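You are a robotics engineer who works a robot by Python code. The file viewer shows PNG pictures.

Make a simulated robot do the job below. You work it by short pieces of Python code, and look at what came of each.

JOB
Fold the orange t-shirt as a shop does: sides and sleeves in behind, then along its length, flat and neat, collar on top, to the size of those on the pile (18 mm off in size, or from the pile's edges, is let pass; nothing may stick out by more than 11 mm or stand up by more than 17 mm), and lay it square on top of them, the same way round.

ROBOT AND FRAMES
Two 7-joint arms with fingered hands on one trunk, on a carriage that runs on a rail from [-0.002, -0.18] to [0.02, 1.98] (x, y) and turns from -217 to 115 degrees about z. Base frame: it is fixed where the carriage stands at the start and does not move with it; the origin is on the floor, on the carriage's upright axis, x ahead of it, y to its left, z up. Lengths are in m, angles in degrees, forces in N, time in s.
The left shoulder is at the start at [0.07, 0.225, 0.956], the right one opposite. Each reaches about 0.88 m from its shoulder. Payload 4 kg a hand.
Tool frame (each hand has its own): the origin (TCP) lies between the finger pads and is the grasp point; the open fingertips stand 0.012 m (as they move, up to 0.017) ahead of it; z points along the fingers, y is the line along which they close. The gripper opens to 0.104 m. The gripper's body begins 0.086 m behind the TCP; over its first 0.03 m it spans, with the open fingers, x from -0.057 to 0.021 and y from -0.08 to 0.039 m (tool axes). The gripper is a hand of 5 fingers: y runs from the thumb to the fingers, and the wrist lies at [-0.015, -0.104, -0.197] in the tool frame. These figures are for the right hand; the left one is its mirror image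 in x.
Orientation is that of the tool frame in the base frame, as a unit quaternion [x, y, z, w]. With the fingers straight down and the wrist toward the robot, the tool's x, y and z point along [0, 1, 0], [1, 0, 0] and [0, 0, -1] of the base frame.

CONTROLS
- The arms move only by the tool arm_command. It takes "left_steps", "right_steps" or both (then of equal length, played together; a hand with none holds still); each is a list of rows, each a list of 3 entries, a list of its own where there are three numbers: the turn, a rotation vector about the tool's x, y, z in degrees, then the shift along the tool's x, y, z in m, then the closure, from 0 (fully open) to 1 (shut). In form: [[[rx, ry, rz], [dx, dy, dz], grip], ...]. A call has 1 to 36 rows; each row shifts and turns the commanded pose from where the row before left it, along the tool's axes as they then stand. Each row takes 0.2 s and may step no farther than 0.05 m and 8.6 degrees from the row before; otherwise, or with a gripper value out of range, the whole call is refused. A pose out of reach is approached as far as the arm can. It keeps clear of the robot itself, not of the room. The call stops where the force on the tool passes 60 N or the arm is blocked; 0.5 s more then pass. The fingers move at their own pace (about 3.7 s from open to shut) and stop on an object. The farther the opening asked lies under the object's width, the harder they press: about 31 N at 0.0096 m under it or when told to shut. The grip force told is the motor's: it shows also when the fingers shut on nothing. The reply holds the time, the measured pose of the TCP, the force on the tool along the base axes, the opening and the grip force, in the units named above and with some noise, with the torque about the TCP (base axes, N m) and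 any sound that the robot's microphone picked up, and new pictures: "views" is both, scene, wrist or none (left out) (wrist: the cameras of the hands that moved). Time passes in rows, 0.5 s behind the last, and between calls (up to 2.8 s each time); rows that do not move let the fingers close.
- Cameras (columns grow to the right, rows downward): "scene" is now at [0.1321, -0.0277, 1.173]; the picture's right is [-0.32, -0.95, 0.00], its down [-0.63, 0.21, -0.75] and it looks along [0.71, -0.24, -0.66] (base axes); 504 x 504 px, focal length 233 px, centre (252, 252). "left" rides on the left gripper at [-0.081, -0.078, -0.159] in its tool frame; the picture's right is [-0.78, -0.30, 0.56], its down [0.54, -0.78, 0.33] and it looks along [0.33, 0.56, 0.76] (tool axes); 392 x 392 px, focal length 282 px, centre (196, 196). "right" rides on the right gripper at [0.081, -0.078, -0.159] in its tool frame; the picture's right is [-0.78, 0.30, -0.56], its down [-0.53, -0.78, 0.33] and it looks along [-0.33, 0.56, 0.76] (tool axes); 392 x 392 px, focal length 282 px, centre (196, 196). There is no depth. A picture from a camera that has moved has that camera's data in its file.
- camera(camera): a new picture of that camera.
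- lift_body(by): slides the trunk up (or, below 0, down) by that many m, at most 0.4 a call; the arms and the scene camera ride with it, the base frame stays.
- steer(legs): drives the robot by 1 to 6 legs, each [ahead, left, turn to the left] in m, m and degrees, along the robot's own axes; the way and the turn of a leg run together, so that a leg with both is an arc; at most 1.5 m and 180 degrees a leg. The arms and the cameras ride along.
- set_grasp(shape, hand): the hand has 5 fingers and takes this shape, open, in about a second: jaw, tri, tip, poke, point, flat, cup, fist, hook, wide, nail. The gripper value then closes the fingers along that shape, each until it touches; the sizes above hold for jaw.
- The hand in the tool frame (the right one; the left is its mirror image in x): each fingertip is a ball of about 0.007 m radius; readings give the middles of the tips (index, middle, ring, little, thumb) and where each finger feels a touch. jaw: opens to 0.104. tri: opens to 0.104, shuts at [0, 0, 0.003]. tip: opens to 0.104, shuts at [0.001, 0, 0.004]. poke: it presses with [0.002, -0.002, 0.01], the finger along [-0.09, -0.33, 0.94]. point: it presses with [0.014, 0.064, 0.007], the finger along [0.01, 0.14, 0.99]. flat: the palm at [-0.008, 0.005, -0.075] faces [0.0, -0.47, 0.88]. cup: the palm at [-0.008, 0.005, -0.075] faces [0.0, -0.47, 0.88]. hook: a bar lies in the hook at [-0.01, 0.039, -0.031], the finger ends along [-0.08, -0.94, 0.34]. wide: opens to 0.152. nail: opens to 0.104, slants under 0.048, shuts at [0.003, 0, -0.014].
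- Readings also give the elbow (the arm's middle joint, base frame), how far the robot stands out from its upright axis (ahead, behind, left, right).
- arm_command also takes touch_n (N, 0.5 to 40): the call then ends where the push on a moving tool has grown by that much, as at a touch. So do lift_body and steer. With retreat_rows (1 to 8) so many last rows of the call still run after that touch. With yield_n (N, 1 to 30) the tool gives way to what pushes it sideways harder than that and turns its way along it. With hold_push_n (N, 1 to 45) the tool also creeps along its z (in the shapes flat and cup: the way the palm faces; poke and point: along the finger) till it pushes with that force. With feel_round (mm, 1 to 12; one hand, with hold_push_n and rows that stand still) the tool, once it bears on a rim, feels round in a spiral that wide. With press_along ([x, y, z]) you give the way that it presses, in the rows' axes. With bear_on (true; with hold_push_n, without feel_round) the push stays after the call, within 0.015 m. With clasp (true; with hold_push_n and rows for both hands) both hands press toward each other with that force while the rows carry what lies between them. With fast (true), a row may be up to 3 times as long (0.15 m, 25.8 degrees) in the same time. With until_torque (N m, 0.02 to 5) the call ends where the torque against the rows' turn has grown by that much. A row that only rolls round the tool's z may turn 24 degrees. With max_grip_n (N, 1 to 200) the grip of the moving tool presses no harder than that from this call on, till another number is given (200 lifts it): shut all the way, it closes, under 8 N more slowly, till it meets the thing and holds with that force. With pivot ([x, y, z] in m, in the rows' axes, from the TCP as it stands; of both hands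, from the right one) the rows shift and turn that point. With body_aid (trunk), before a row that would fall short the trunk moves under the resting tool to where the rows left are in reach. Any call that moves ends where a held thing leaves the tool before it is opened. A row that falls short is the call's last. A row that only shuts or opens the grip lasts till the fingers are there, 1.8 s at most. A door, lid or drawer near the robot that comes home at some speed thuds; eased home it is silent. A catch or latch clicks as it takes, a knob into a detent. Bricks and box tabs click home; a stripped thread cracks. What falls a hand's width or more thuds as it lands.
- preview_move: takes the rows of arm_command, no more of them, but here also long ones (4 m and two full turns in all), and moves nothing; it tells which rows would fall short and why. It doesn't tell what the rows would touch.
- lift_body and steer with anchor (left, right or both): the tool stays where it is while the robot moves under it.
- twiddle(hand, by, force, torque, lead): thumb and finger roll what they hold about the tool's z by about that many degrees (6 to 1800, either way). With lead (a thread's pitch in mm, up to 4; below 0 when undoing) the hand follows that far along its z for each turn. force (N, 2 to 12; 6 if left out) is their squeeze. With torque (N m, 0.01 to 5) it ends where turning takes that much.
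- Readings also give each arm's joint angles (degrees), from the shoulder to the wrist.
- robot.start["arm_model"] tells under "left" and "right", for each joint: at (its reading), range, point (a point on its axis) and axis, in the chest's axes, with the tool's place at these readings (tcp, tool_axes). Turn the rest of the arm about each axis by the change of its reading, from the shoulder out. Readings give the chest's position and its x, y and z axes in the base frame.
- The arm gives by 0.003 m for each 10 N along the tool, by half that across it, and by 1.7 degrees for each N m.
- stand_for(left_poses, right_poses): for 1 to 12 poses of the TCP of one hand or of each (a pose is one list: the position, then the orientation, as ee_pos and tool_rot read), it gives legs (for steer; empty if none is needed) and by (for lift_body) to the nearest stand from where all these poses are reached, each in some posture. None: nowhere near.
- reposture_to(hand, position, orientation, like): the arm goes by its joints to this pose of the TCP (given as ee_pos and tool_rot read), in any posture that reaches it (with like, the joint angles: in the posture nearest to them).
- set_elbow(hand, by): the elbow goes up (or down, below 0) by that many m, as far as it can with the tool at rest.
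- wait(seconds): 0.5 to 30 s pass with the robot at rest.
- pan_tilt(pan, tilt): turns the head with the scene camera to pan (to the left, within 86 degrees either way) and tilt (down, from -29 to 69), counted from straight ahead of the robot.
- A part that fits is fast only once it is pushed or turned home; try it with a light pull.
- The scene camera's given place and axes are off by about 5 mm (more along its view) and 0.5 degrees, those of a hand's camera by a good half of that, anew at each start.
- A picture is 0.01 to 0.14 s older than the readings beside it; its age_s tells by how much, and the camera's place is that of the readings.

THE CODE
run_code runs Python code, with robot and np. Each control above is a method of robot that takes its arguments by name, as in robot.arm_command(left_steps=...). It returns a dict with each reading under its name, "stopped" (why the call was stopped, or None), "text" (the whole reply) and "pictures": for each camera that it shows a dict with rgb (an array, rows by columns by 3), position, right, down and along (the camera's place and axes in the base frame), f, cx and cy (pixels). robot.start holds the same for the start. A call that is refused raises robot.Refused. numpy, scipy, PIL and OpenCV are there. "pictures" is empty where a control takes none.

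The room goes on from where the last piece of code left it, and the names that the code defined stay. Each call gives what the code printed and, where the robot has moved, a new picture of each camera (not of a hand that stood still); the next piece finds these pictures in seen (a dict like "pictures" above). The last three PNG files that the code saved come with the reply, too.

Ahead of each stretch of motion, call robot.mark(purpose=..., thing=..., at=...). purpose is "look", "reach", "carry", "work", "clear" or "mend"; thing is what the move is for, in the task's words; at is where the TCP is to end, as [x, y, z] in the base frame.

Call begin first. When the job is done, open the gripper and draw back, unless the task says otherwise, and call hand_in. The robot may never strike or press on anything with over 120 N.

Request:
begin()

```text
The code runs in /workdir/runs/start0.
clock: 0.0
left_ee_pos: [0.5133, 0.0688, 1.0967]
left_tool_rot: [0.707, 0.707, -0.001, 0.0]
left_wrist_force: [0.0, 0.0, 0.0]
left_wrist_torque: [0.0, 0.0, 0.0]
left_width: 0.1035
left_grasp_force: 0.0
left_shape: jaw
left_fingertips: [[-0.006, 0.058, 0.0032], [0.0115, 0.0588, 0.0039], [0.0273, 0.0604, -0.0001], [0.0434, 0.0571, -0.019], [-0.0003, -0.0592, 0.0023]]
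left_joint angles: [128.4, 26.0, -80.8, 89.0, -88.8, 99.8, -116.8]
left_elbow: [0.314, 0.356, 1.154]
right_ee_pos: [0.5001, -0.3709, 1.0172]
right_tool_rot: [0.707, 0.707, 0.0, 0.0]
right_wrist_force: [0.0, 0.0, 0.0]
right_wrist_torque: [0.0, 0.0, 0.0]
right_width: 0.1038
right_grasp_force: 0.1
right_shape: jaw
right_fingertips: [[0.0067, 0.0584, 0.0029], [-0.0117, 0.0597, 0.0033], [-0.0281, 0.0593, 0.0], [-0.0443, 0.0573, -0.0194], [0.0007, -0.0589, 0.0022]]
right_joint angles: [108.6, 68.8, -65.3, 102.3, -94.9, 98.6, -148.3]
right_elbow: [0.2, -0.535, 1.009]
trunk travel left (down, up): [-0.451, 0.489]
robot x, y, heading: [-0.0032, -0.0009, 0.1]
stands out: [0.59, 0.23, 2.2, 0.61]
chest position: [-0.0, 0.0, 0.9562]
chest axes: [[1.0, 0.0, 0.0], [0.0, 1.0, 0.0], [0.0, 0.0, 1.0]]
head pan, tilt: [-18.7, 41.5]
at 0 s; pictures: scene, right, left
```

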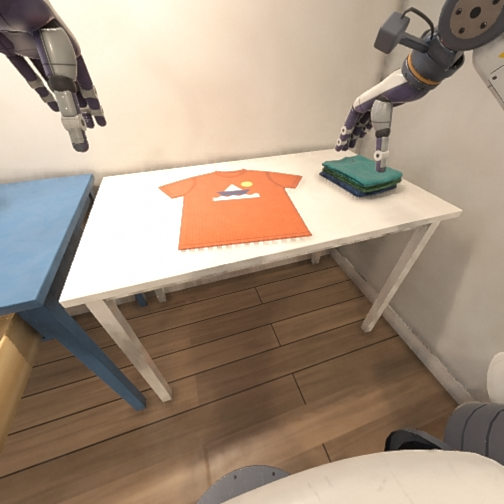

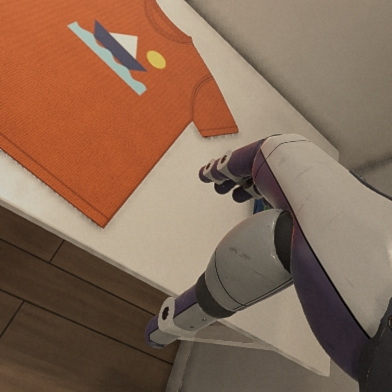

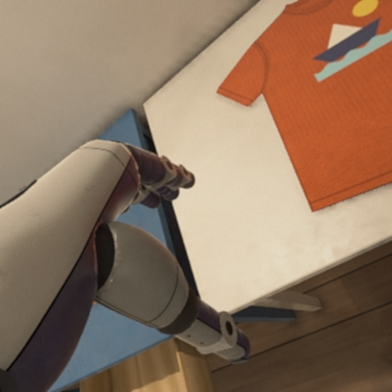

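```python
import numpy as np, cv2
from PIL import Image
S=robot.start
print(S.keys())
for k,p in S['pictures'].items():
    print(k,{kk:(vv if kk!='rgb' else vv.shape) for kk,vv in p.items()})
print(S['arm_model'])
def save(p,name,crop=None,s=3):
    im=p['rgb']
    if crop: im=im[crop[1]:crop[3],crop[0]:crop[2]]
    im=cv2.resize(im,None,fx=s,fy=s,interpolation=cv2.INTER_CUBIC)
    Image.fromarray(im).save(name)
save(S['pictures']['scene'],'a.png',(140,130,480,280),4)
save(S['pictures']['right'],'b.png',None,3)
save(S['pictures']['left'],'c.png',None,3)
```

```text
dict_keys(['stopped', 'text', 'clock', 'left_ee_pos', 'left_tool_rot', 'left_wrist_force', 'left_wrist_torque', 'left_width', 'left_grasp_force', 'left_shape', 'left_fingertips', 'left_joint angles', 'left_elbow', 'right_ee_pos', 'right_tool_rot', 'right_wrist_force', 'right_wrist_torque', 'right_width', 'right_grasp_force', 'right_shape', 'right_fingertips', 'right_joint angles', 'right_elbow', 'trunk travel left (down, up)', 'robot x, y, heading', 'stands out', 'chest position', 'chest axes', 'head pan, tilt', 'pictures', 'arm_model'])
scene {'position': array([ 0.1321, -0.0277,  1.173 ]), 'right': array([-0.32  , -0.9474,  0.    ]), 'down': array([-0.6276,  0.212 , -0.7491]), 'along': array([ 0.7097, -0.2397, -0.6624]), 'f': 233.4, 'cx': 252.0, 'cy': 252.0, 'age_s': 0.04, 'rgb': (504, 504, 3)}
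right {'position': array([ 0.4224, -0.2881,  1.1762]), 'right': array([ 0.2962, -0.7758,  0.557 ]), 'down': array([-0.7771, -0.5349, -0.3318]), 'along': array([ 0.5554, -0.3346, -0.7613]), 'f': 282.5, 'cx': 196.0, 'cy': 196.0, 'age_s': 0.046, 'rgb': (392, 392, 3)}
left {'position': array([ 0.4347, -0.0116,  1.2559]), 'right': array([-0.2977, -0.7772, -0.5543]), 'down': array([-0.7768,  0.5348, -0.3325]), 'along': array([ 0.5549,  0.3316, -0.763 ]), 'f': 282.5, 'cx': 196.0, 'cy': 196.0, 'age_s': 0.041, 'rgb': (392, 392, 3)}
{'left': {'at': [128.39, 26.02, -80.79, 89.0, -88.82, 99.78, -116.78], 'range': [[-66.0, 170.0], [-23.0, 147.0], [-147.0, 147.0], [2.0, 144.0], [-164.0, 164.0], [-115.0, 115.0], [-172.0, 172.0]], 'point': [[0.07, 0.155, 0.0], [0.07, 0.225, 0.0], [0.1418, 0.2697, 0.0569], [0.3143, 0.3564, 0.1976], [0.3541, 0.2754, 0.25], [0.409, 0.0841, 0.3379], [0.4421, 0.084, 0.2939]], 'axis': [[0.0, -1.0, 0.0], [-0.6209, 0.0, 0.7839], [-0.7044, -0.4387, -0.558], [0.668, -0.1438, -0.7302], [-0.2523, 0.8793, -0.404], [0.7137, 0.451, 0.5359], [-0.6011, 0.0015, 0.7992]], 'slides': [False, False, False, False, False, False, False], 'tcp': [0.5133, 0.0688, 0.1406], 'tool_axes': [[0.0006, 1.0, -0.0015], [1.0, -0.0006, -0.0009], [-0.0009, -0.0015, -1.0]]}, 'right': {'at': [108.61, 68.78, -65.3, 102.26, -94.87, 98.63, -148.31], 'range': [[-66.0, 170.0], [-23.0, 147.0], [-147.0, 147.0], [2.0, 144.0], [-164.0, 164.0], [-115.0, 115.0], [-172.0, 172.0]], 'point': [[0.07, -0.155, 0.0], [0.07, -0.225, 0.0], [0.105, -0.3201, 0.0118], [0.2, -0.5354, 0.0526], [0.2691, -0.499, 0.1218], [0.3955, -0.386, 0.2582], [0.4286, -0.386, 0.2143]], 'axis': [[0.0, -1.0, 0.0], [0.3192, 0.0, -0.9477], [0.343, -0.9322, 0.1155], [-0.6591, -0.1513, 0.7367], [0.5811, 0.5193, 0.6266], [-0.4196, 0.8509, -0.316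], [0.6022, 0.0004, -0.7984]], 'slides': [False, False, False, False, False, False, False], 'tcp': [0.5001, -0.3709, 0.061], 'tool_axes': [[-0.0002, 1.0, 0.0004], [1.0, 0.0002, 0.0004], [0.0004, 0.0004, -1.0]]}}
at 0 s; pictures: a.png, b.png, c.png
```

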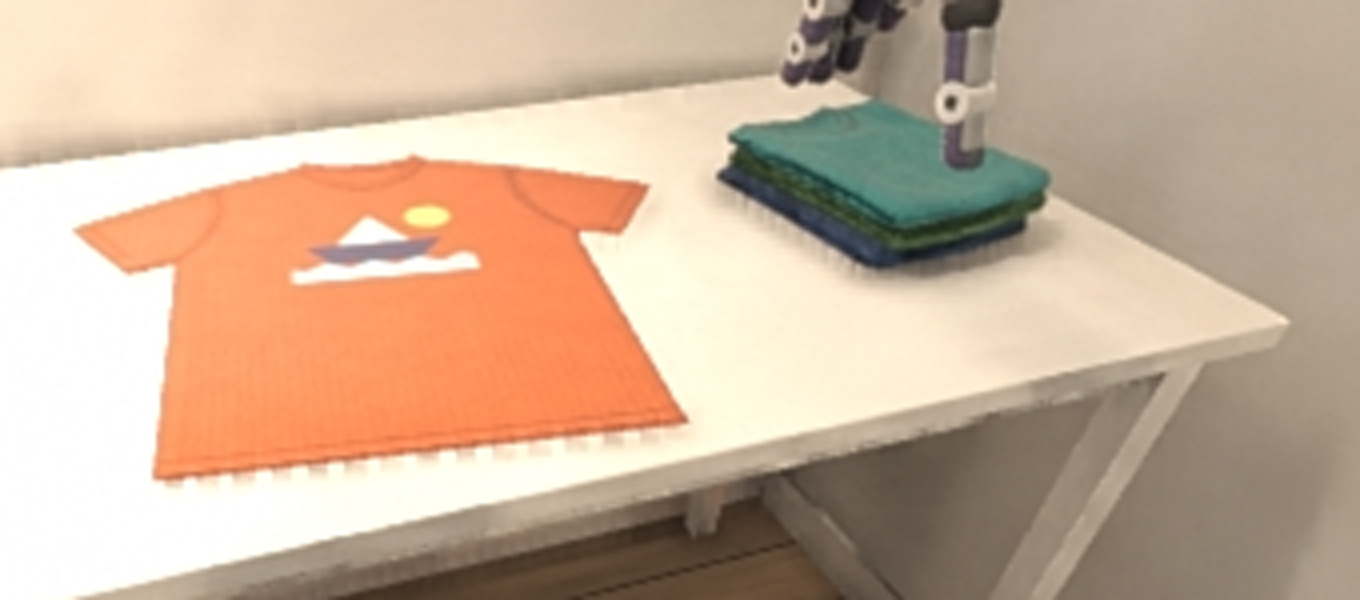

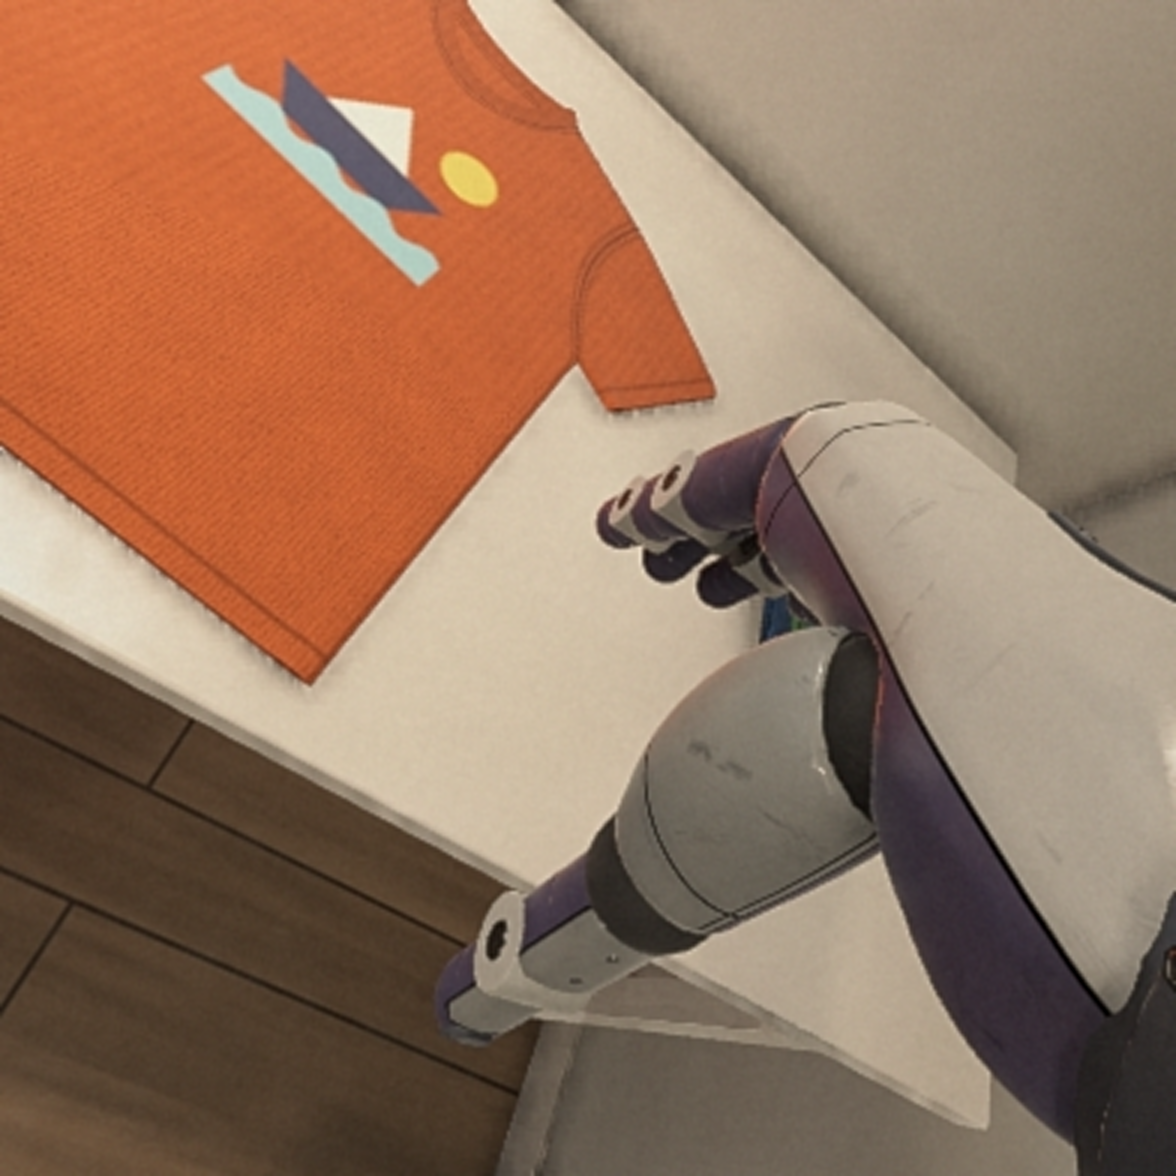

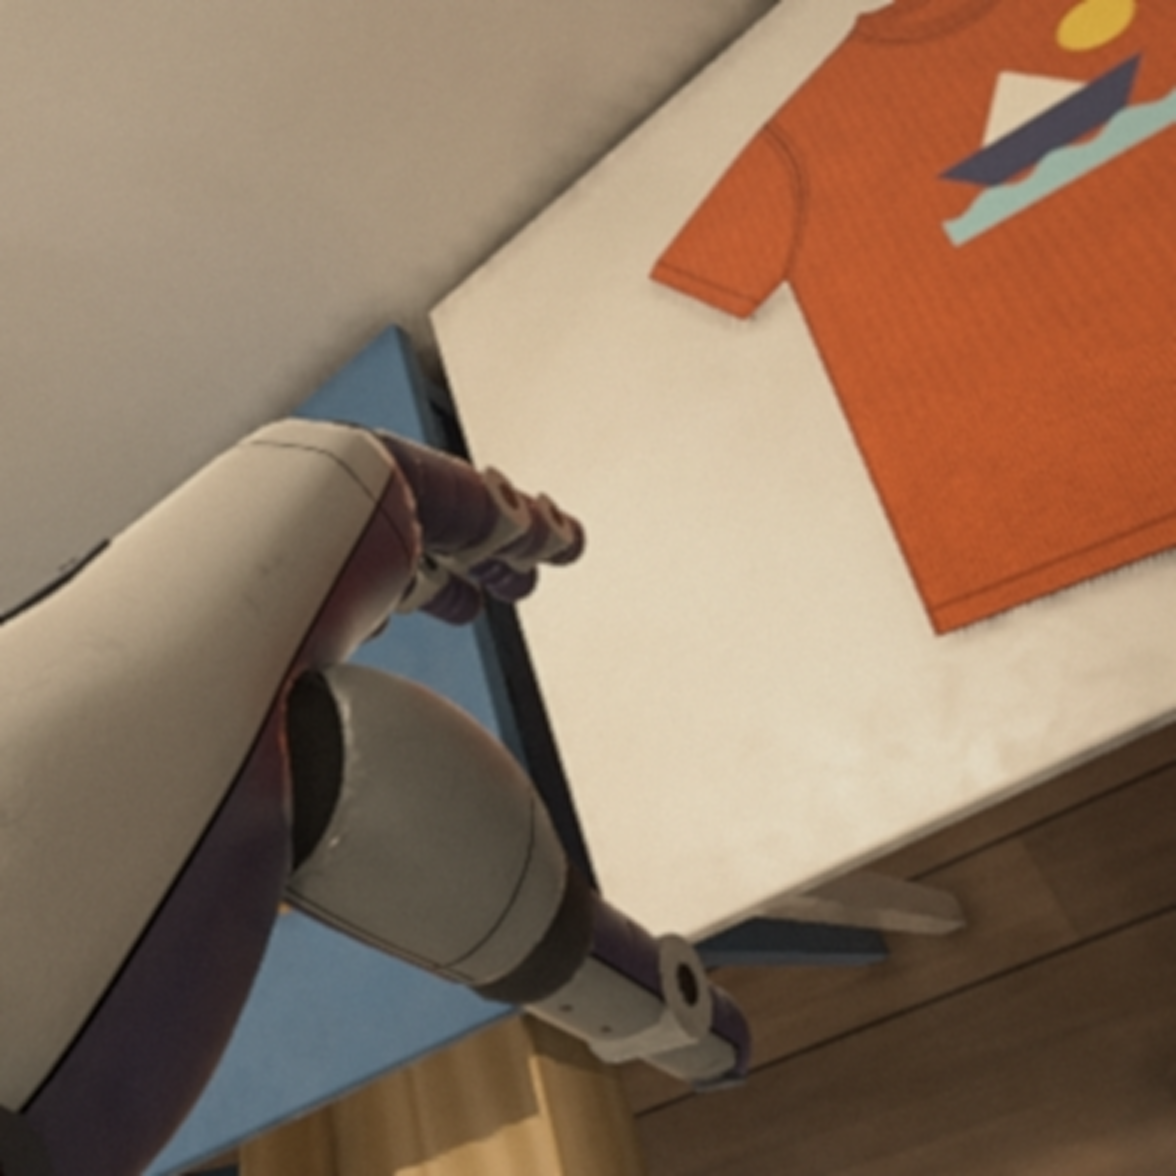

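```python
def ray(p,uv):
    d=p['along']+p['right']*(uv[0]-p['cx'])/p['f']+p['down']*(uv[1]-p['cy'])/p['f']
    return np.array(p['position']),d/np.linalg.norm(d)
def tri(obs):
    A=np.zeros((3,3));b=np.zeros(3)
    for p,uv in obs:
        o,d=ray(p,uv);M=np.eye(3)-np.outer(d,d);A+=M;b+=M@o
    X=np.linalg.solve(A,b)
    return X,[np.linalg.norm(np.cross(X-ray(p,uv)[0],ray(p,uv)[1])) for p,uv in obs]
def onz(p,uv,z):
    o,d=ray(p,uv);return o+d*(z-o[2])/d[2]
def proj(p,X):
    v=np.array(X)-p['position'];z=v@p['along']
    return np.array([p['cx']+p['f']*(v@p['right'])/z,p['cy']+p['f']*(v@p['down'])/z])
P0=S['pictures'];sc,R_,L_=P0['scene'],P0['right'],P0['left']
s=lambda u,v:(140+u/4,130+v/4)
h=lambda u,v:(u/3,v/3)
pts={'hemR':[(sc,s(688,422)),(R_,h(311,686))],
'hemL':[(sc,s(153,479)),(L_,h(938,635))],
'pitR':[(sc,s(580,232)),(R_,h(578,364))],
'pitL':[(sc,s(175,264)),(L_,h(787,281))],
'slRlow':[(sc,s(620,234)),(R_,h(609,412))],
'slRtop':[(sc,s(650,185)),(R_,h(717,398))],
'slLlow':[(sc,s(128,274)),(L_,h(749,319))],
'slLtop':[(sc,s(74,230)),(L_,h(649,276))],
'sail':[(sc,s(368,214)),(R_,h(413,109)),(L_,h(1000,71))],
'sun':[(sc,s(426,216)),(R_,h(469,179)),(L_,h(1096,22))],
'bowR':[(sc,s(441,237)),(R_,h(445,215)),(L_,h(1142,52))],
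'bowL':[(sc,s(308,249)),(R_,h(288,58)),(L_,h(938,179))],
'colR':[(sc,s(415,155)),(R_,h(576,111))],
'colL':[(sc,s(303,164)),(L_,h(858,15))],
'tblFR':[(sc,s(1290,321)),(R_,h(989,1128))],
}
for k,o in pts.items():
    X,e=tri(o);print(k,X.round(4),np.round(e,4))
save(sc,'a.png',(310,140,420,210),12)
save(sc,'b.png',(150,155,320,260),8)
```

```text
hemR [ 0.5694 -0.3482  0.7786] [0.0031 0.0031]
hemL [0.616  0.0068 0.7849] [0.0004 0.0004]
pitR [ 0.8572 -0.3975  0.7808] [0.0048 0.0048]
pitL [ 0.9046 -0.0388  0.7821] [0.0002 0.0002]
slRlow [ 0.842  -0.4319  0.7794] [0.0036 0.0036]
slRtop [ 0.9282 -0.5085  0.78  ] [0.0034 0.0034]
slLlow [ 8.948e-01 -8.000e-04  7.846e-01] [0.002 0.002]
slLtop [1.0112 0.0434 0.7772] [0.0004 0.0004]
sail [ 0.9311 -0.2189  0.7933] [0.0037 0.0061 0.0027]
sun [ 0.9137 -0.2709  0.7922] [0.0046 0.0068 0.0035]
bowR [ 0.872  -0.2719  0.7906] [0.0046 0.0072 0.004 ]
bowL [ 0.8913 -0.151   0.7897] [0.0055 0.0084 0.0031]
colR [ 1.0784 -0.3061  0.7832] [0.0063 0.0063]
colL [ 1.0901 -0.1934  0.7795] [0.003 0.003]
tblFR [ 0.5361 -0.8832  0.7726] [0.0012 0.0012]
at 0 s; pictures: a.png, b.png
```

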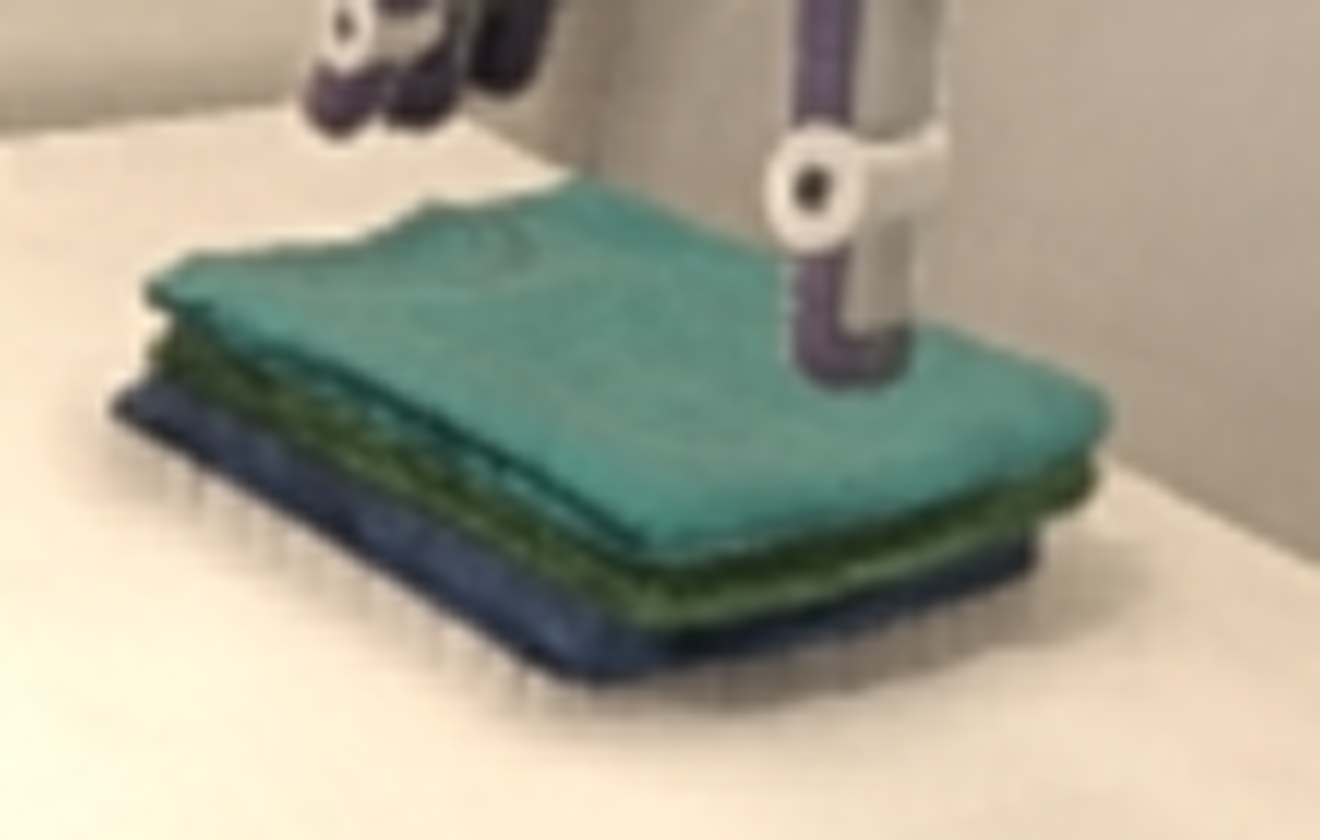

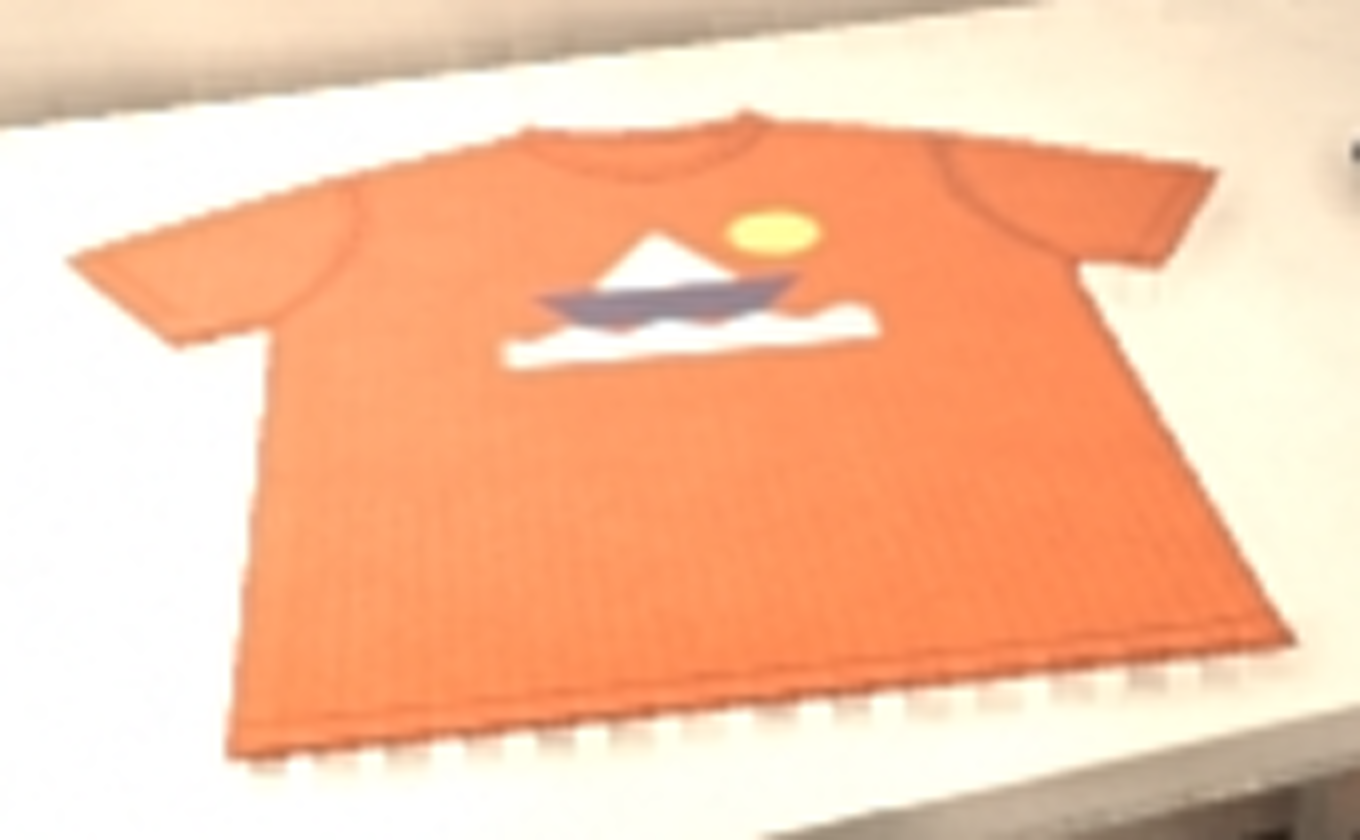

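```python
def rect(p,z,xr=(0.45,1.25),yr=(-0.95,0.25),res=0.001):
    xs=np.arange(xr[1],xr[0],-res);ys=np.arange(yr[1],yr[0],-res)
    Y,X=np.meshgrid(ys,xs)
    V=np.stack([X,Y,np.full_like(X,z)],-1)-p['position']
    zz=V@p['along'];zz=np.where(zz>1e-3,zz,1e-3)
    u=p['cx']+p['f']*(V@p['right'])/zz;v=p['cy']+p['f']*(V@p['down'])/zz
    return cv2.remap(p['rgb'],(u-0.5).astype(np.float32),(v-0.5).astype(np.float32),cv2.INTER_CUBIC)
def grid(im,xr,yr,res,step=0.05):
    im=im.copy()
    for x in np.arange(np.ceil(xr[0]/step)*step,xr[1],step):
        r=int(round((xr[1]-x)/res));ov=im.copy();cv2.line(ov,(0,r),(im.shape[1],r),(0,0,255),1);im=cv2.addWeighted(ov,.3,im,.7,0);cv2.putText(im,'%.2f'%x,(2,r-2),0,0.4,(0,0,255),1)
    for y in np.arange(np.ceil(yr[0]/step)*step,yr[1],step):
        c=int(round((yr[1]-y)/res));ov=im.copy();cv2.line(ov,(c,0),(c,im.shape[0]),(0,0,255),1);im=cv2.addWeighted(ov,.3,im,.7,0);cv2.putText(im,'%.2f'%y,(c+1,12),0,0.4,(0,0,255),1)
    return im
def top(p,z,name,xr=(0.45,1.25),yr=(-0.95,0.25),res=0.001,step=0.05):
    Image.fromarray(grid(rect(p,z,xr,yr,res),xr,yr,res,step)).save(name)
top(sc,0.782,'a.png');top(R_,0.782,'b.png');top(L_,0.782,'c.png')
```

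```text
at 0 s; pictures: a.png, b.png, c.png
```

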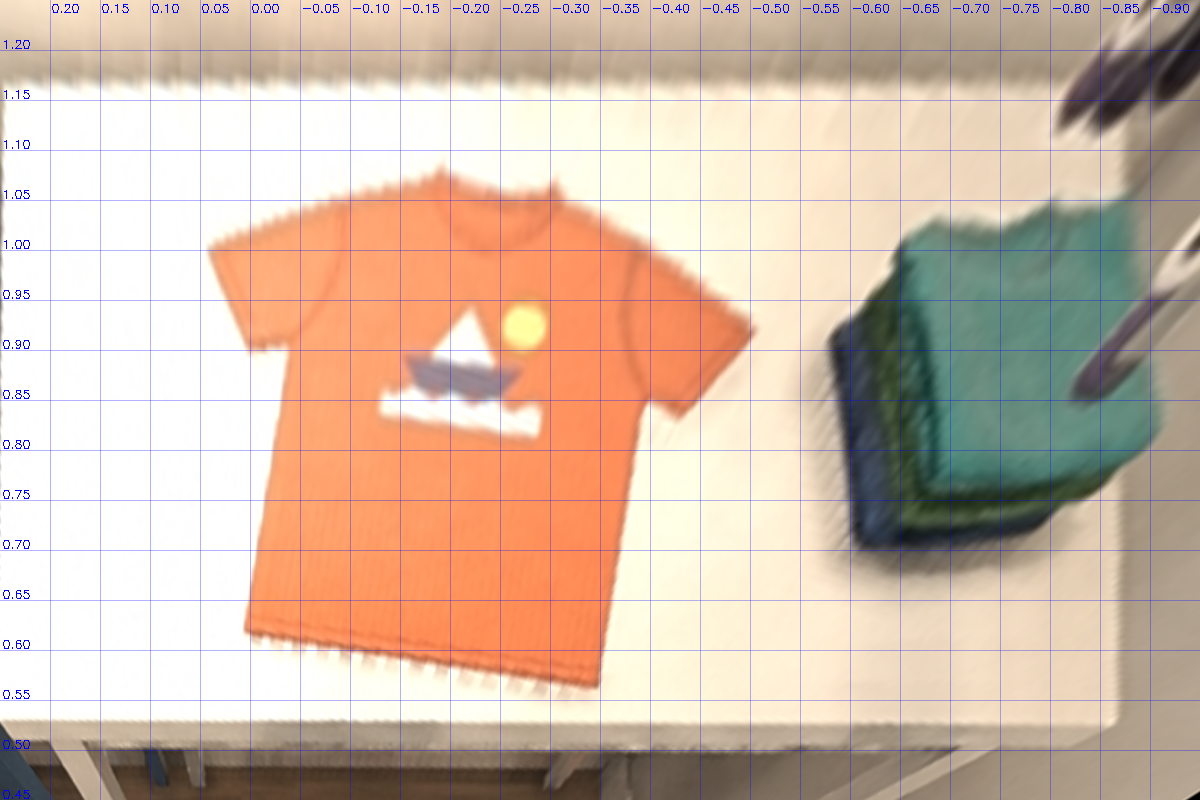

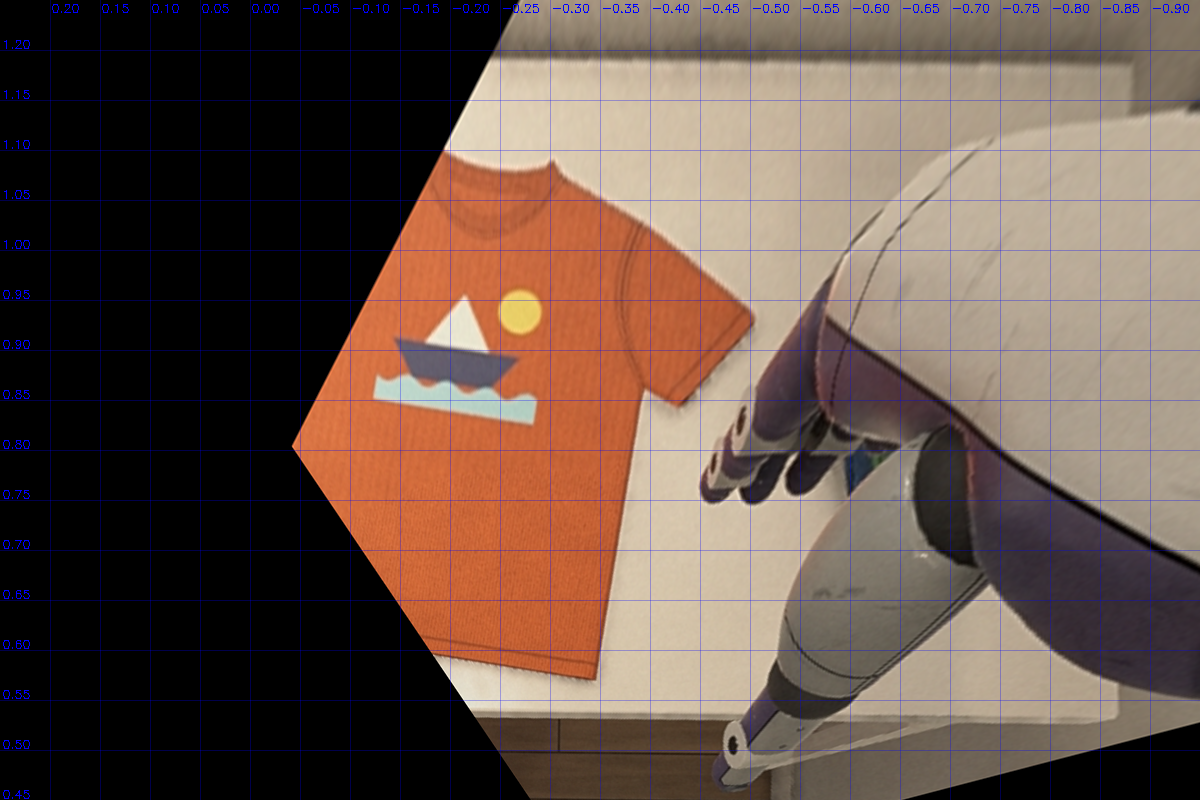

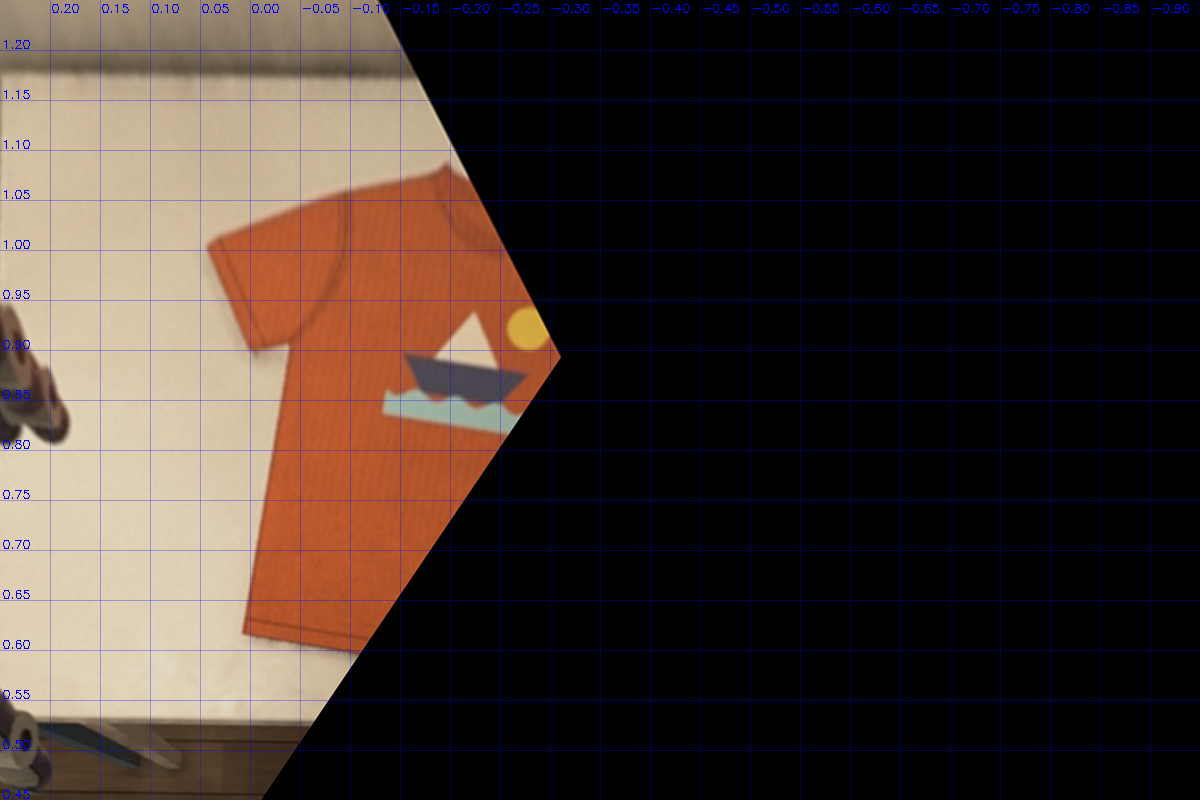

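```python
def avgcam(name,n=6):
    ims=[]
    for i in range(n):
        p=robot.camera(camera=name)['pictures'][name];ims.append(p['rgb'].astype(np.float32))
    p=dict(p);p['rgb']=np.clip(np.mean(ims,0),0,255).astype(np.uint8);return p
sc2=avgcam('scene')
xr=(0.62,1.05);yr=(-0.92,-0.5)
ims=[grid(rect(sc2,z,xr,yr,0.0008),xr,yr,0.0008) for z in (0.79,0.82,0.84)]
Image.fromarray(np.hstack(ims)).save('a.png')
save(sc2,'b.png',(310,140,420,210),12)
r=robot.preview_move(right_steps=[[[0,0,0],[0,0.3,0.2],0]])
print(r['text'])
```

```text
right hand would fall short: row 1 (row 1: joint 7 at its end (1 is at the shoulder); short by 0.02 m and 0.0 degrees; another posture of the arm reaches the last pose; with body_aid the robot looks for a place from which the rows are in reach)
right fingertips at the last pose, as now bent (base frame): [[0.858, -0.365, 0.814], [0.859, -0.382, 0.813], [0.859, -0.399, 0.817], [0.857, -0.414, 0.836], [0.741, -0.371, 0.815]]
at 0 s; pictures: scene, a.png, b.png
```

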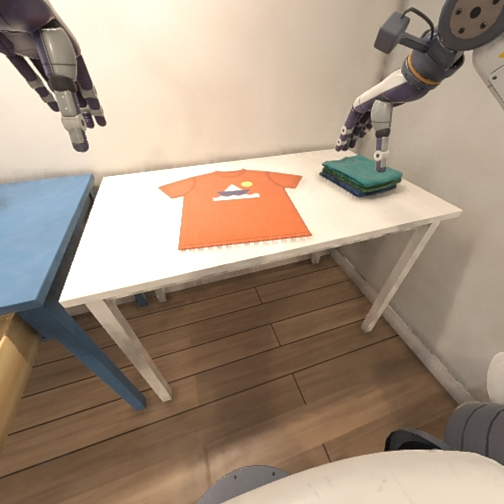

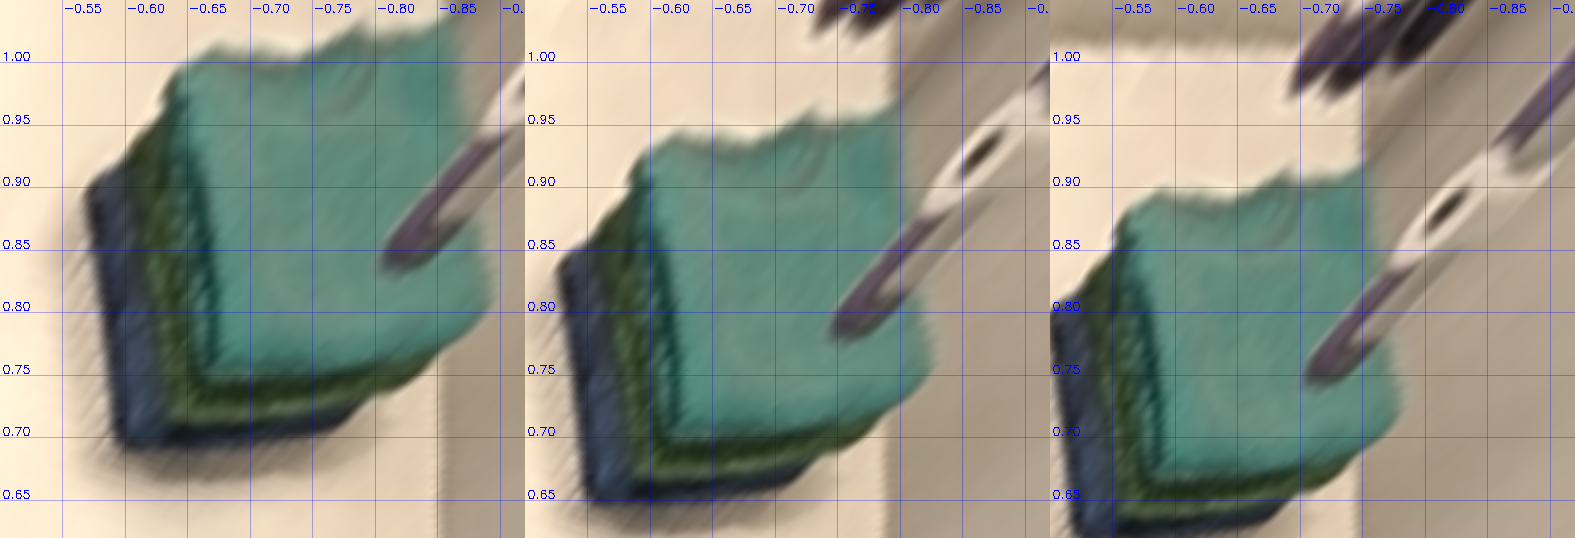

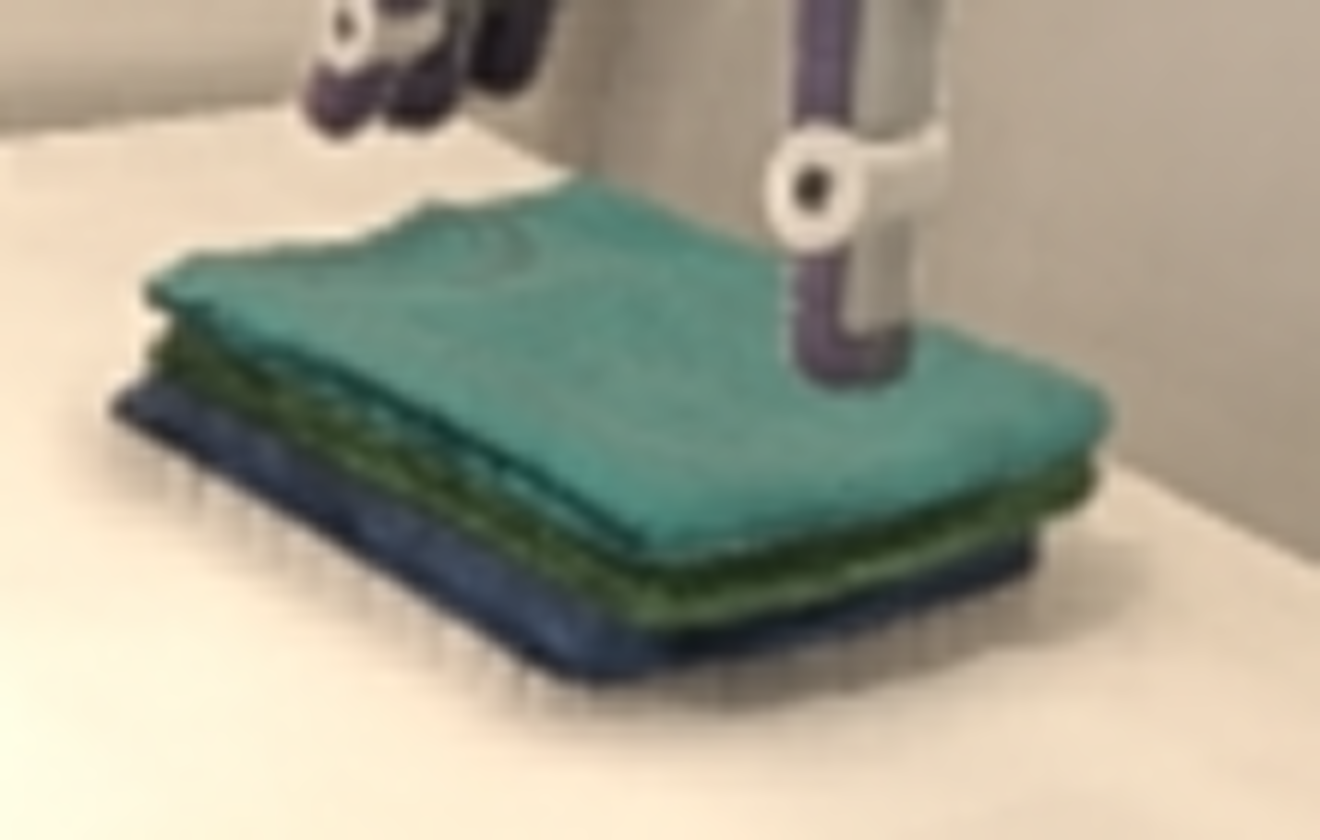

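```python
import os
print(os.cpu_count())
from scipy.spatial.transform import Rotation as Rot
from scipy.optimize import least_squares
AM=S['arm_model']
def rodr(a,t):
    K=np.array([[0,-a[2],a[1]],[a[2],0,-a[0]],[-a[1],a[0],0]]);return np.eye(3)+np.sin(t)*K+(1-np.cos(t))*K@K
MD={}
for hnd in ('left','right'):
    m=AM[hnd];ax=np.array(m['axis']);ax/=np.linalg.norm(ax,axis=1)[:,None]
    MD[hnd]=dict(at=np.array(m['at']),rg=np.array(m['range']),pt=np.array(m['point']),ax=ax,tcp=np.array(m['tcp']),R=Rot.from_matrix(np.array(m['tool_axes']).T).as_matrix())
def fk(hnd,q):
    m=MD[hnd];R=np.eye(3);t=np.zeros(3);pts=[];axs=[]
    for i in range(7):
        pts.append(R@m['pt'][i]+t);axs.append(R@m['ax'][i])
        Ri=rodr(m['ax'][i],np.radians(q[i]-m['at'][i]))
        t=t+R@(m['pt'][i]-Ri@m['pt'][i]);R=R@Ri
    return R@m['tcp']+t,R@m['R'],np.array(pts),np.array(axs)
def Rz(d): return Rot.from_euler('z',d,degrees=True).as_matrix()
def ik(hnd,p,R,base,q0=None,margin=3,w=2e-5):
    # base=(y0,theta,chest z)
    B=Rz(base[1]);pl=B.T@(np.array(p)-np.array([0,base[0],base[2]]));Rl=B.T@R
    m=MD[hnd];q0=m['at'] if q0 is None else np.array(q0)
    lo,hi=m['rg'][:,0]+margin,m['rg'][:,1]-margin
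    def f(q):
        pp,RR,_,_=fk(hnd,q)
        return np.r_[pp-pl,0.2*Rot.from_matrix(RR@Rl.T).as_rotvec(),w*(q-q0)]
    def J(q):
        pp,RR,pts,axs=fk(hnd,q)
        return np.vstack([np.radians(np.cross(axs,pp-pts).T),np.radians(0.2*axs.T),w*np.eye(7)])
    r=least_squares(f,np.clip(q0,lo+.01,hi-.01),J,bounds=(lo,hi),max_nfev=60)
    return r.x,np.linalg.norm(r.fun[:6])
R0=np.array([[0,1,0],[1,0,0],[0,0,-1.]])
def ori(yaw,pitch=0,roll=0):
    # yaw: heading of tool y; pitch>0: fingers point forward (along heading); roll>0: wrist leans to tool +x
    return Rz(yaw)@Rot.from_euler('y',-pitch,degrees=True).as_matrix()@Rot.from_euler('x',-roll,degrees=True).as_matrix()@R0
print(ori(0,30,0).round(2),ori(0,0,20).round(2))
for b in [(-0.18,0,0.956),(-0.18,15,0.956),(-0.1,0,0.956),(-0.18,0,1.05),(-0.18,15,1.05)]:
    q,e=ik('left',[0.648,-0.078,0.79],ori(81),b);print(b,q.round(0),round(e,4))
for b in [(-0.18,15,0.956),(-0.18,30,0.956),(-0.1,30,0.956),(0,30,1.0),(-0.0,35,1.0)]:
    q,e=ik('left',[0.45,0.08,0.80],ori(75),b);q2,e2=ik('right',[0.82,-0.02,0.79],ori(75),b);print(b,q.round(0),round(e,4),q2.round(0),round(e2,4))
```

```text
2
[[ 0.    0.87  0.5 ]
 [ 1.    0.    0.  ]
 [ 0.    0.5  -0.87]] [[ 0.    1.    0.  ]
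 [ 0.94  0.   -0.34]
 [-0.34  0.   -0.94]]
(-0.18, 0, 0.956) [ 100.    6. -103.   60. -103.  110.  -51.] 0.0
(-0.18, 15, 0.956) [  94.  -20.  -90.   33. -121.  107.  -67.] 0.0051
(-0.1, 0, 0.956) [  99.   -8. -103.   44. -103.  111.  -52.] 0.0
(-0.18, 0, 1.05) [  91.    5. -105.   59. -108.  104.  -47.] 0.0
(-0.18, 15, 1.05) [  83.  -20.  -90.   32. -128.  102.  -64.] 0.0063
(-0.18, 15, 0.956) [ 107.   27. -102.  111. -101.  110.  -41.] 0.0 [ 103.   14. -119.   59.  -90.   26. -169.] 0.1115
(-0.18, 30, 0.956) [ 106.    8. -100.   97. -103.  105.  -50.] 0.0 [ 108.   36. -123.   71.  -90.   30. -169.] 0.0932
(-0.1, 30, 0.956) [ 108.   -4. -101.   93.  -97.  106.  -43.] 0.0 [ 117.   44. -135.   80.  -90.   24. -169.] 0.0978
(0, 30, 1.0) [ 104.  -20. -102.   83.  -96.  106.  -36.] 0.0 [ 119.   53. -144.   85.  -98.   18. -169.] 0.1036
(-0.0, 35, 1.0) [  94.  -20.  -93.   84. -109.  112.  -41.] 0.0157 [ 122.   62. -144.   88. -101.   23. -169.] 0.103
at 0 s; pictures: none, as the robot has not moved
```

```python
rng=np.random.default_rng(0)
def ikall(hnd,p,R,base,n=30):
    m=MD[hnd];out=[]
    for i in range(n):
        q0=rng.uniform(m['rg'][:,0],m['rg'][:,1])
        q,e=ik(hnd,p,R,base,q0,w=1e-6)
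        if e<1.5e-3: out.append(q)
    return out
def elb(hnd,q,base): return Rz(base[1])@fk(hnd,q)[2][3]+np.array([0,base[0],base[2]])
for hnd,p,R,b in [('right',[0.80,-0.2,0.79],ori(0),(0,0,0.98)),('right',[0.62,-0.2,0.79],ori(0),(0,0,0.98)),('right',[0.82,-0.02,0.79],ori(75),(-0.1,30,0.98)),('left',[0.80,0.2,0.79],ori(0),(0,0,0.98))]:
    print(hnd,p,b)
    o=ikall(hnd,p,R,b,40);o.sort(key=lambda q:(np.sign(q[5]),q[2]))
    for q in o: print('  ',q.round(0),elb(hnd,q,b).round(2))
```

```text
right [0.8, -0.2, 0.79] (0, 0, 0.98)
   [ 108.   12. -144.   45.  125.  -38.   25.] [ 0.39 -0.29  1.07]
   [ 93.  21. -96.  45.  78. -55.  30.] [ 0.39 -0.33  0.99]
   [ 86.  20. -78.  45.  64. -61.  27.] [ 0.4  -0.32  0.96]
   [ 85.  20. -75.  45.  62. -62.  27.] [ 0.4  -0.32  0.96]
   [ 76.  15. -47.  45.  39. -70.  19.] [ 0.4  -0.3   0.91]
   [ 74.  13. -38.  45.  32. -73.  16.] [ 0.4  -0.29  0.9 ]
   [ 71.   8. -25.  45.  21. -75.  11.] [ 0.4  -0.27  0.89]
   [ 103.  -19.  126.   45. -106.  -44.  -27.] [ 0.39 -0.13  1.04]
   [ 105.  -17.  134.   45. -114.  -41.  -25.] [ 0.39 -0.14  1.05]
   [ 108.  -14.  144.   45. -126.  -37.  -22.] [ 0.39 -0.15  1.07]
   [ 107.   13. -140.   45.  -60.   39. -154.] [ 0.39 -0.29  1.06]
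   [ 107.   14. -139.   45.  -61.   39. -154.] [ 0.39 -0.29  1.06]
   [  95.   20. -103.   45.  -96.   53. -150.] [ 0.39 -0.32  1.01]
   [  89.   21.  -86.   45. -109.   58. -152.] [ 0.4  -0.33  0.98]
   [  86.   20.  -78.   45. -116.   61. -153.] [ 0.4  -0.32  0.96]
   [  85.   20.  -75.   45. -118.   62. -153.] [ 0.4  -0.32  0.96]
   [  82.   19.  -65.   45. -126.   65. -156.] [ 0.4  -0.32  0.94]
   [  81.   19.  -64.   45. -127.   66. -156.] [ 0.4  -0.32  0.94]
   [ 77. -18.  50.  45. 136.  69. 161.] [ 0.39 -0.13  0.92]
   [ 80. -20.  60.  45. 128.  66. 159.] [ 0.39 -0.13  0.93]
   [101. -20. 120.  45.  80.  46. 152.] [ 0.39 -0.13  1.03]
   [105. -18. 131.  45.  69.  42. 154.] [ 0.39 -0.14  1.05]
   [106. -16. 136.  45.  64.  40. 155.] [ 0.39 -0.14  1.06]
   [106. -16. 138.  45.  62.  39. 156.] [ 0.39 -0.14  1.06]
   [107. -15. 140.  45.  59.  39. 157.] [ 0.39 -0.15  1.06]
   [108. -14. 144.  45.  54.  37. 158.] [ 0.39 -0.15  1.07]
right [0.62, -0.2, 0.79] (0, 0, 0.98)
   [ 127.   35. -141.  102.   75.  -41.   75.] [ 0.31 -0.41  1.14]
   [ 123.   38. -134.  102.   73.  -46.   72.] [ 0.31 -0.42  1.12]
   [ 110.   45. -116.  102.   67.  -57.   67.] [ 0.31 -0.45  1.06]
   [ 106.   46. -110.  102.   65.  -60.   66.] [ 0.31 -0.46  1.04]
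   [ 94.  48. -94. 102.  60. -68.  61.] [ 0.31 -0.46  0.99]
   [ 89.  48. -87. 102.  58. -71.  59.] [ 0.31 -0.46  0.98]
   [ 86.  48. -83. 102.  57. -73.  58.] [ 0.31 -0.46  0.96]
   [ 70.  44. -62. 102.  50. -83.  51.] [ 0.31 -0.45  0.9 ]
   [  49.   26.  -27.  102.   29. -100.   30.] [ 0.31 -0.37  0.79]
   [  46.   20.  -20.  102.   22. -103.   23.] [ 0.31 -0.33  0.77]
   [  44.   16.  -17.  102.   18. -104.   20.] [ 0.31 -0.32  0.76]
   [  43.    8.   -9.  102.    9. -106.   11.] [ 0.31 -0.27  0.75]
   [  42.   -3.    1.  102.   -3. -107.   -2.] [ 0.31 -0.21  0.74]
   [  44.  -20.   16.  102.  -21. -103.  -20.] [ 0.31 -0.12  0.76]
   [-55. 144.  42. 102.  74. -43.  74.] [ 0.31 -0.41  1.13]
   [-55. 144.  42. 102.  74. -43.  74.] [ 0.31 -0.42  1.13]
   [-55. 143.  43. 102.  74. -43.  73.] [ 0.31 -0.42  1.13]
   [-56. 143.  43. 102.  74. -44.  73.] [ 0.31 -0.42  1.13]
   [ 129.   33. -144.  102. -104.   38. -104.] [ 0.31 -0.4   1.15]
   [ 127.   34. -141.  102. -105.   40. -105.] [ 0.31 -0.41  1.14]
   [ 116.   42. -125.  102. -110.   52. -110.] [ 0.31 -0.44  1.09]
   [ 102.   47. -104.  102. -116.   63. -116.] [ 0.31 -0.46  1.02]
   [ 101.   47. -103.  102. -117.   64. -116.] [ 0.31 -0.46  1.02]
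   [  85.   48.  -82.  102. -123.   74. -122.] [ 0.31 -0.46  0.96]
   [ 44. -17.  14. 102. 161. 104. 163.] [ 0.31 -0.13  0.76]
   [ 44. -19.  16. 102. 159. 103. 161.] [ 0.31 -0.12  0.76]
   [ 44. -20.  16. 102. 158. 103. 160.] [ 0.31 -0.12  0.76]
   [ 44. -20.  16. 102. 158. 103. 160.] [ 0.31 -0.11  0.76]
   [ 44. -20.  16. 102. 158. 103. 160.] [ 0.31 -0.11  0.76]
   [ -55.  143.   43.  102. -106.   43. -107.] [ 0.31 -0.42  1.13]
   [ -57.  142.   46.  102. -107.   45. -107.] [ 0.31 -0.42  1.12]
right [0.82, -0.02, 0.79] (-0.1, 30, 0.98)
   [  98.   30. -121.   29.  148.  -62.  -59.] [ 0.51 -0.25  1.01]
   [ 88.  32. -80.  29. 110. -69. -53.] [ 0.51 -0.25  0.97]
   [ 87.  32. -75.  29. 105. -70. -52.] [ 0.51 -0.25  0.97]
   [ 86.  32. -72.  29. 103. -71. -52.] [ 0.51 -0.25  0.97]
   [ 80.  28. -42.  29.  76. -78. -52.] [ 0.51 -0.24  0.94]
   [ 79.  28. -41.  29.  76. -78. -52.] [ 0.51 -0.24  0.94]
   [ 77.  25. -25.  29.  61. -82. -54.] [ 0.51 -0.22  0.93]
   [ 76.  22. -13.  29.  50. -84. -56.] [ 0.51 -0.21  0.92]
   [ 76.  19.  -3.  29.  40. -86. -57.] [ 0.5  -0.2   0.92]
   [ 81.   7.  52.  29. -16. -89. -72.] [ 0.49 -0.14  0.94]
   [ 98.   5. 118.  29. -82. -76. -83.] [ 0.49 -0.14  1.02]
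   [ 92.  32. -97.  29. -55.  65. 125.] [ 0.51 -0.25  0.99]
   [ 91.  32. -91.  29. -60.  67. 126.] [ 0.51 -0.25  0.98]
   [ 87.  32. -74.  29. -75.  70. 128.] [ 0.51 -0.25  0.97]
   [  76.   22.  -16.   29. -128.   84.  125.] [ 0.51 -0.21  0.92]
   [ 87.   4.  75.  29. 141.  86. 103.] [ 0.49 -0.13  0.97]
   [ 92.   4.  94.  29. 122.  82.  99.] [ 0.49 -0.13  0.99]
   [ 98.   6. 120.  29.  96.  76.  97.] [ 0.49 -0.14  1.02]
   [101.   8. 136.  29.  80.  71.  97.] [ 0.49 -0.15  1.03]
   [102.   9. 141.  29.  74.  70.  97.] [ 0.49 -0.15  1.04]
left [0.8, 0.2, 0.79] (0, 0, 0.98)
   [ 106.   14. -137.   45.  116.  -40.   27.] [0.39 0.3  1.06]
   [ 100.   19. -117.   45.   96.  -47.   30.] [0.39 0.32 1.03]
   [  99.   19. -112.   45.   92.  -49.   30.] [0.39 0.32 1.02]
   [  94.   20. -100.   45.   81.  -54.   30.] [0.39 0.33 1.  ]
   [ 79.  18. -58.  45.  48. -68.  22.] [0.4  0.31 0.93]
   [ 78.  17. -52.  45.  44. -69.  21.] [0.4  0.31 0.92]
   [ 73.  12. -36.  45.  31. -73.  16.] [0.4  0.29 0.9 ]
   [ 71.   8. -25.  45.  21. -75.  11.] [0.4  0.27 0.89]
   [ 70.  -8.  17.  45. -16. -76.  -7.] [0.39 0.19 0.88]
   [ 71. -10.  24.  45. -22. -75.  -9.] [0.39 0.17 0.89]
   [ 108.   12. -144.   45.  -55.   38. -155.] [0.39 0.29 1.07]
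   [  98.   20. -110.   45.  -90.   50. -150.] [0.39 0.32 1.02]
   [  98.   20. -110.   45.  -90.   50. -150.] [0.39 0.32 1.02]
   [  95.   20. -102.   45.  -97.   53. -150.] [0.39 0.32 1.  ]
   [  89.   21.  -87.   45. -109.   58. -152.] [0.4  0.33 0.98]
   [  81.   19.  -64.   45. -127.   66. -156.] [0.4  0.32 0.94]
   [  81.   19.  -63.   45. -127.   66. -156.] [0.4  0.32 0.94]
   [  80.   18.  -59.   45. -131.   67. -157.] [0.4  0.31 0.93]
   [  78.   17.  -55.   45. -134.   68. -158.] [0.4  0.31 0.93]
   [ 72. -12.  29.  45. 154.  74. 169.] [0.39 0.16 0.89]
   [ 80. -20.  60.  45. 128.  66. 159.] [0.39 0.13 0.93]
   [105. -18. 131.  45.  70.  42. 154.] [0.39 0.14 1.05]
   [108. -14. 143.  45.  55.  38. 158.] [0.39 0.15 1.07]
   [108. -14. 143.  45.  55.  38. 158.] [0.39 0.15 1.07]
   [108. -14. 144.  45.  55.  37. 158.] [0.39 0.15 1.07]
   [108. -14. 144.  45.  54.  37. 158.] [0.39 0.15 1.07]
at 0 s; pictures: none, as the robot has not moved
```

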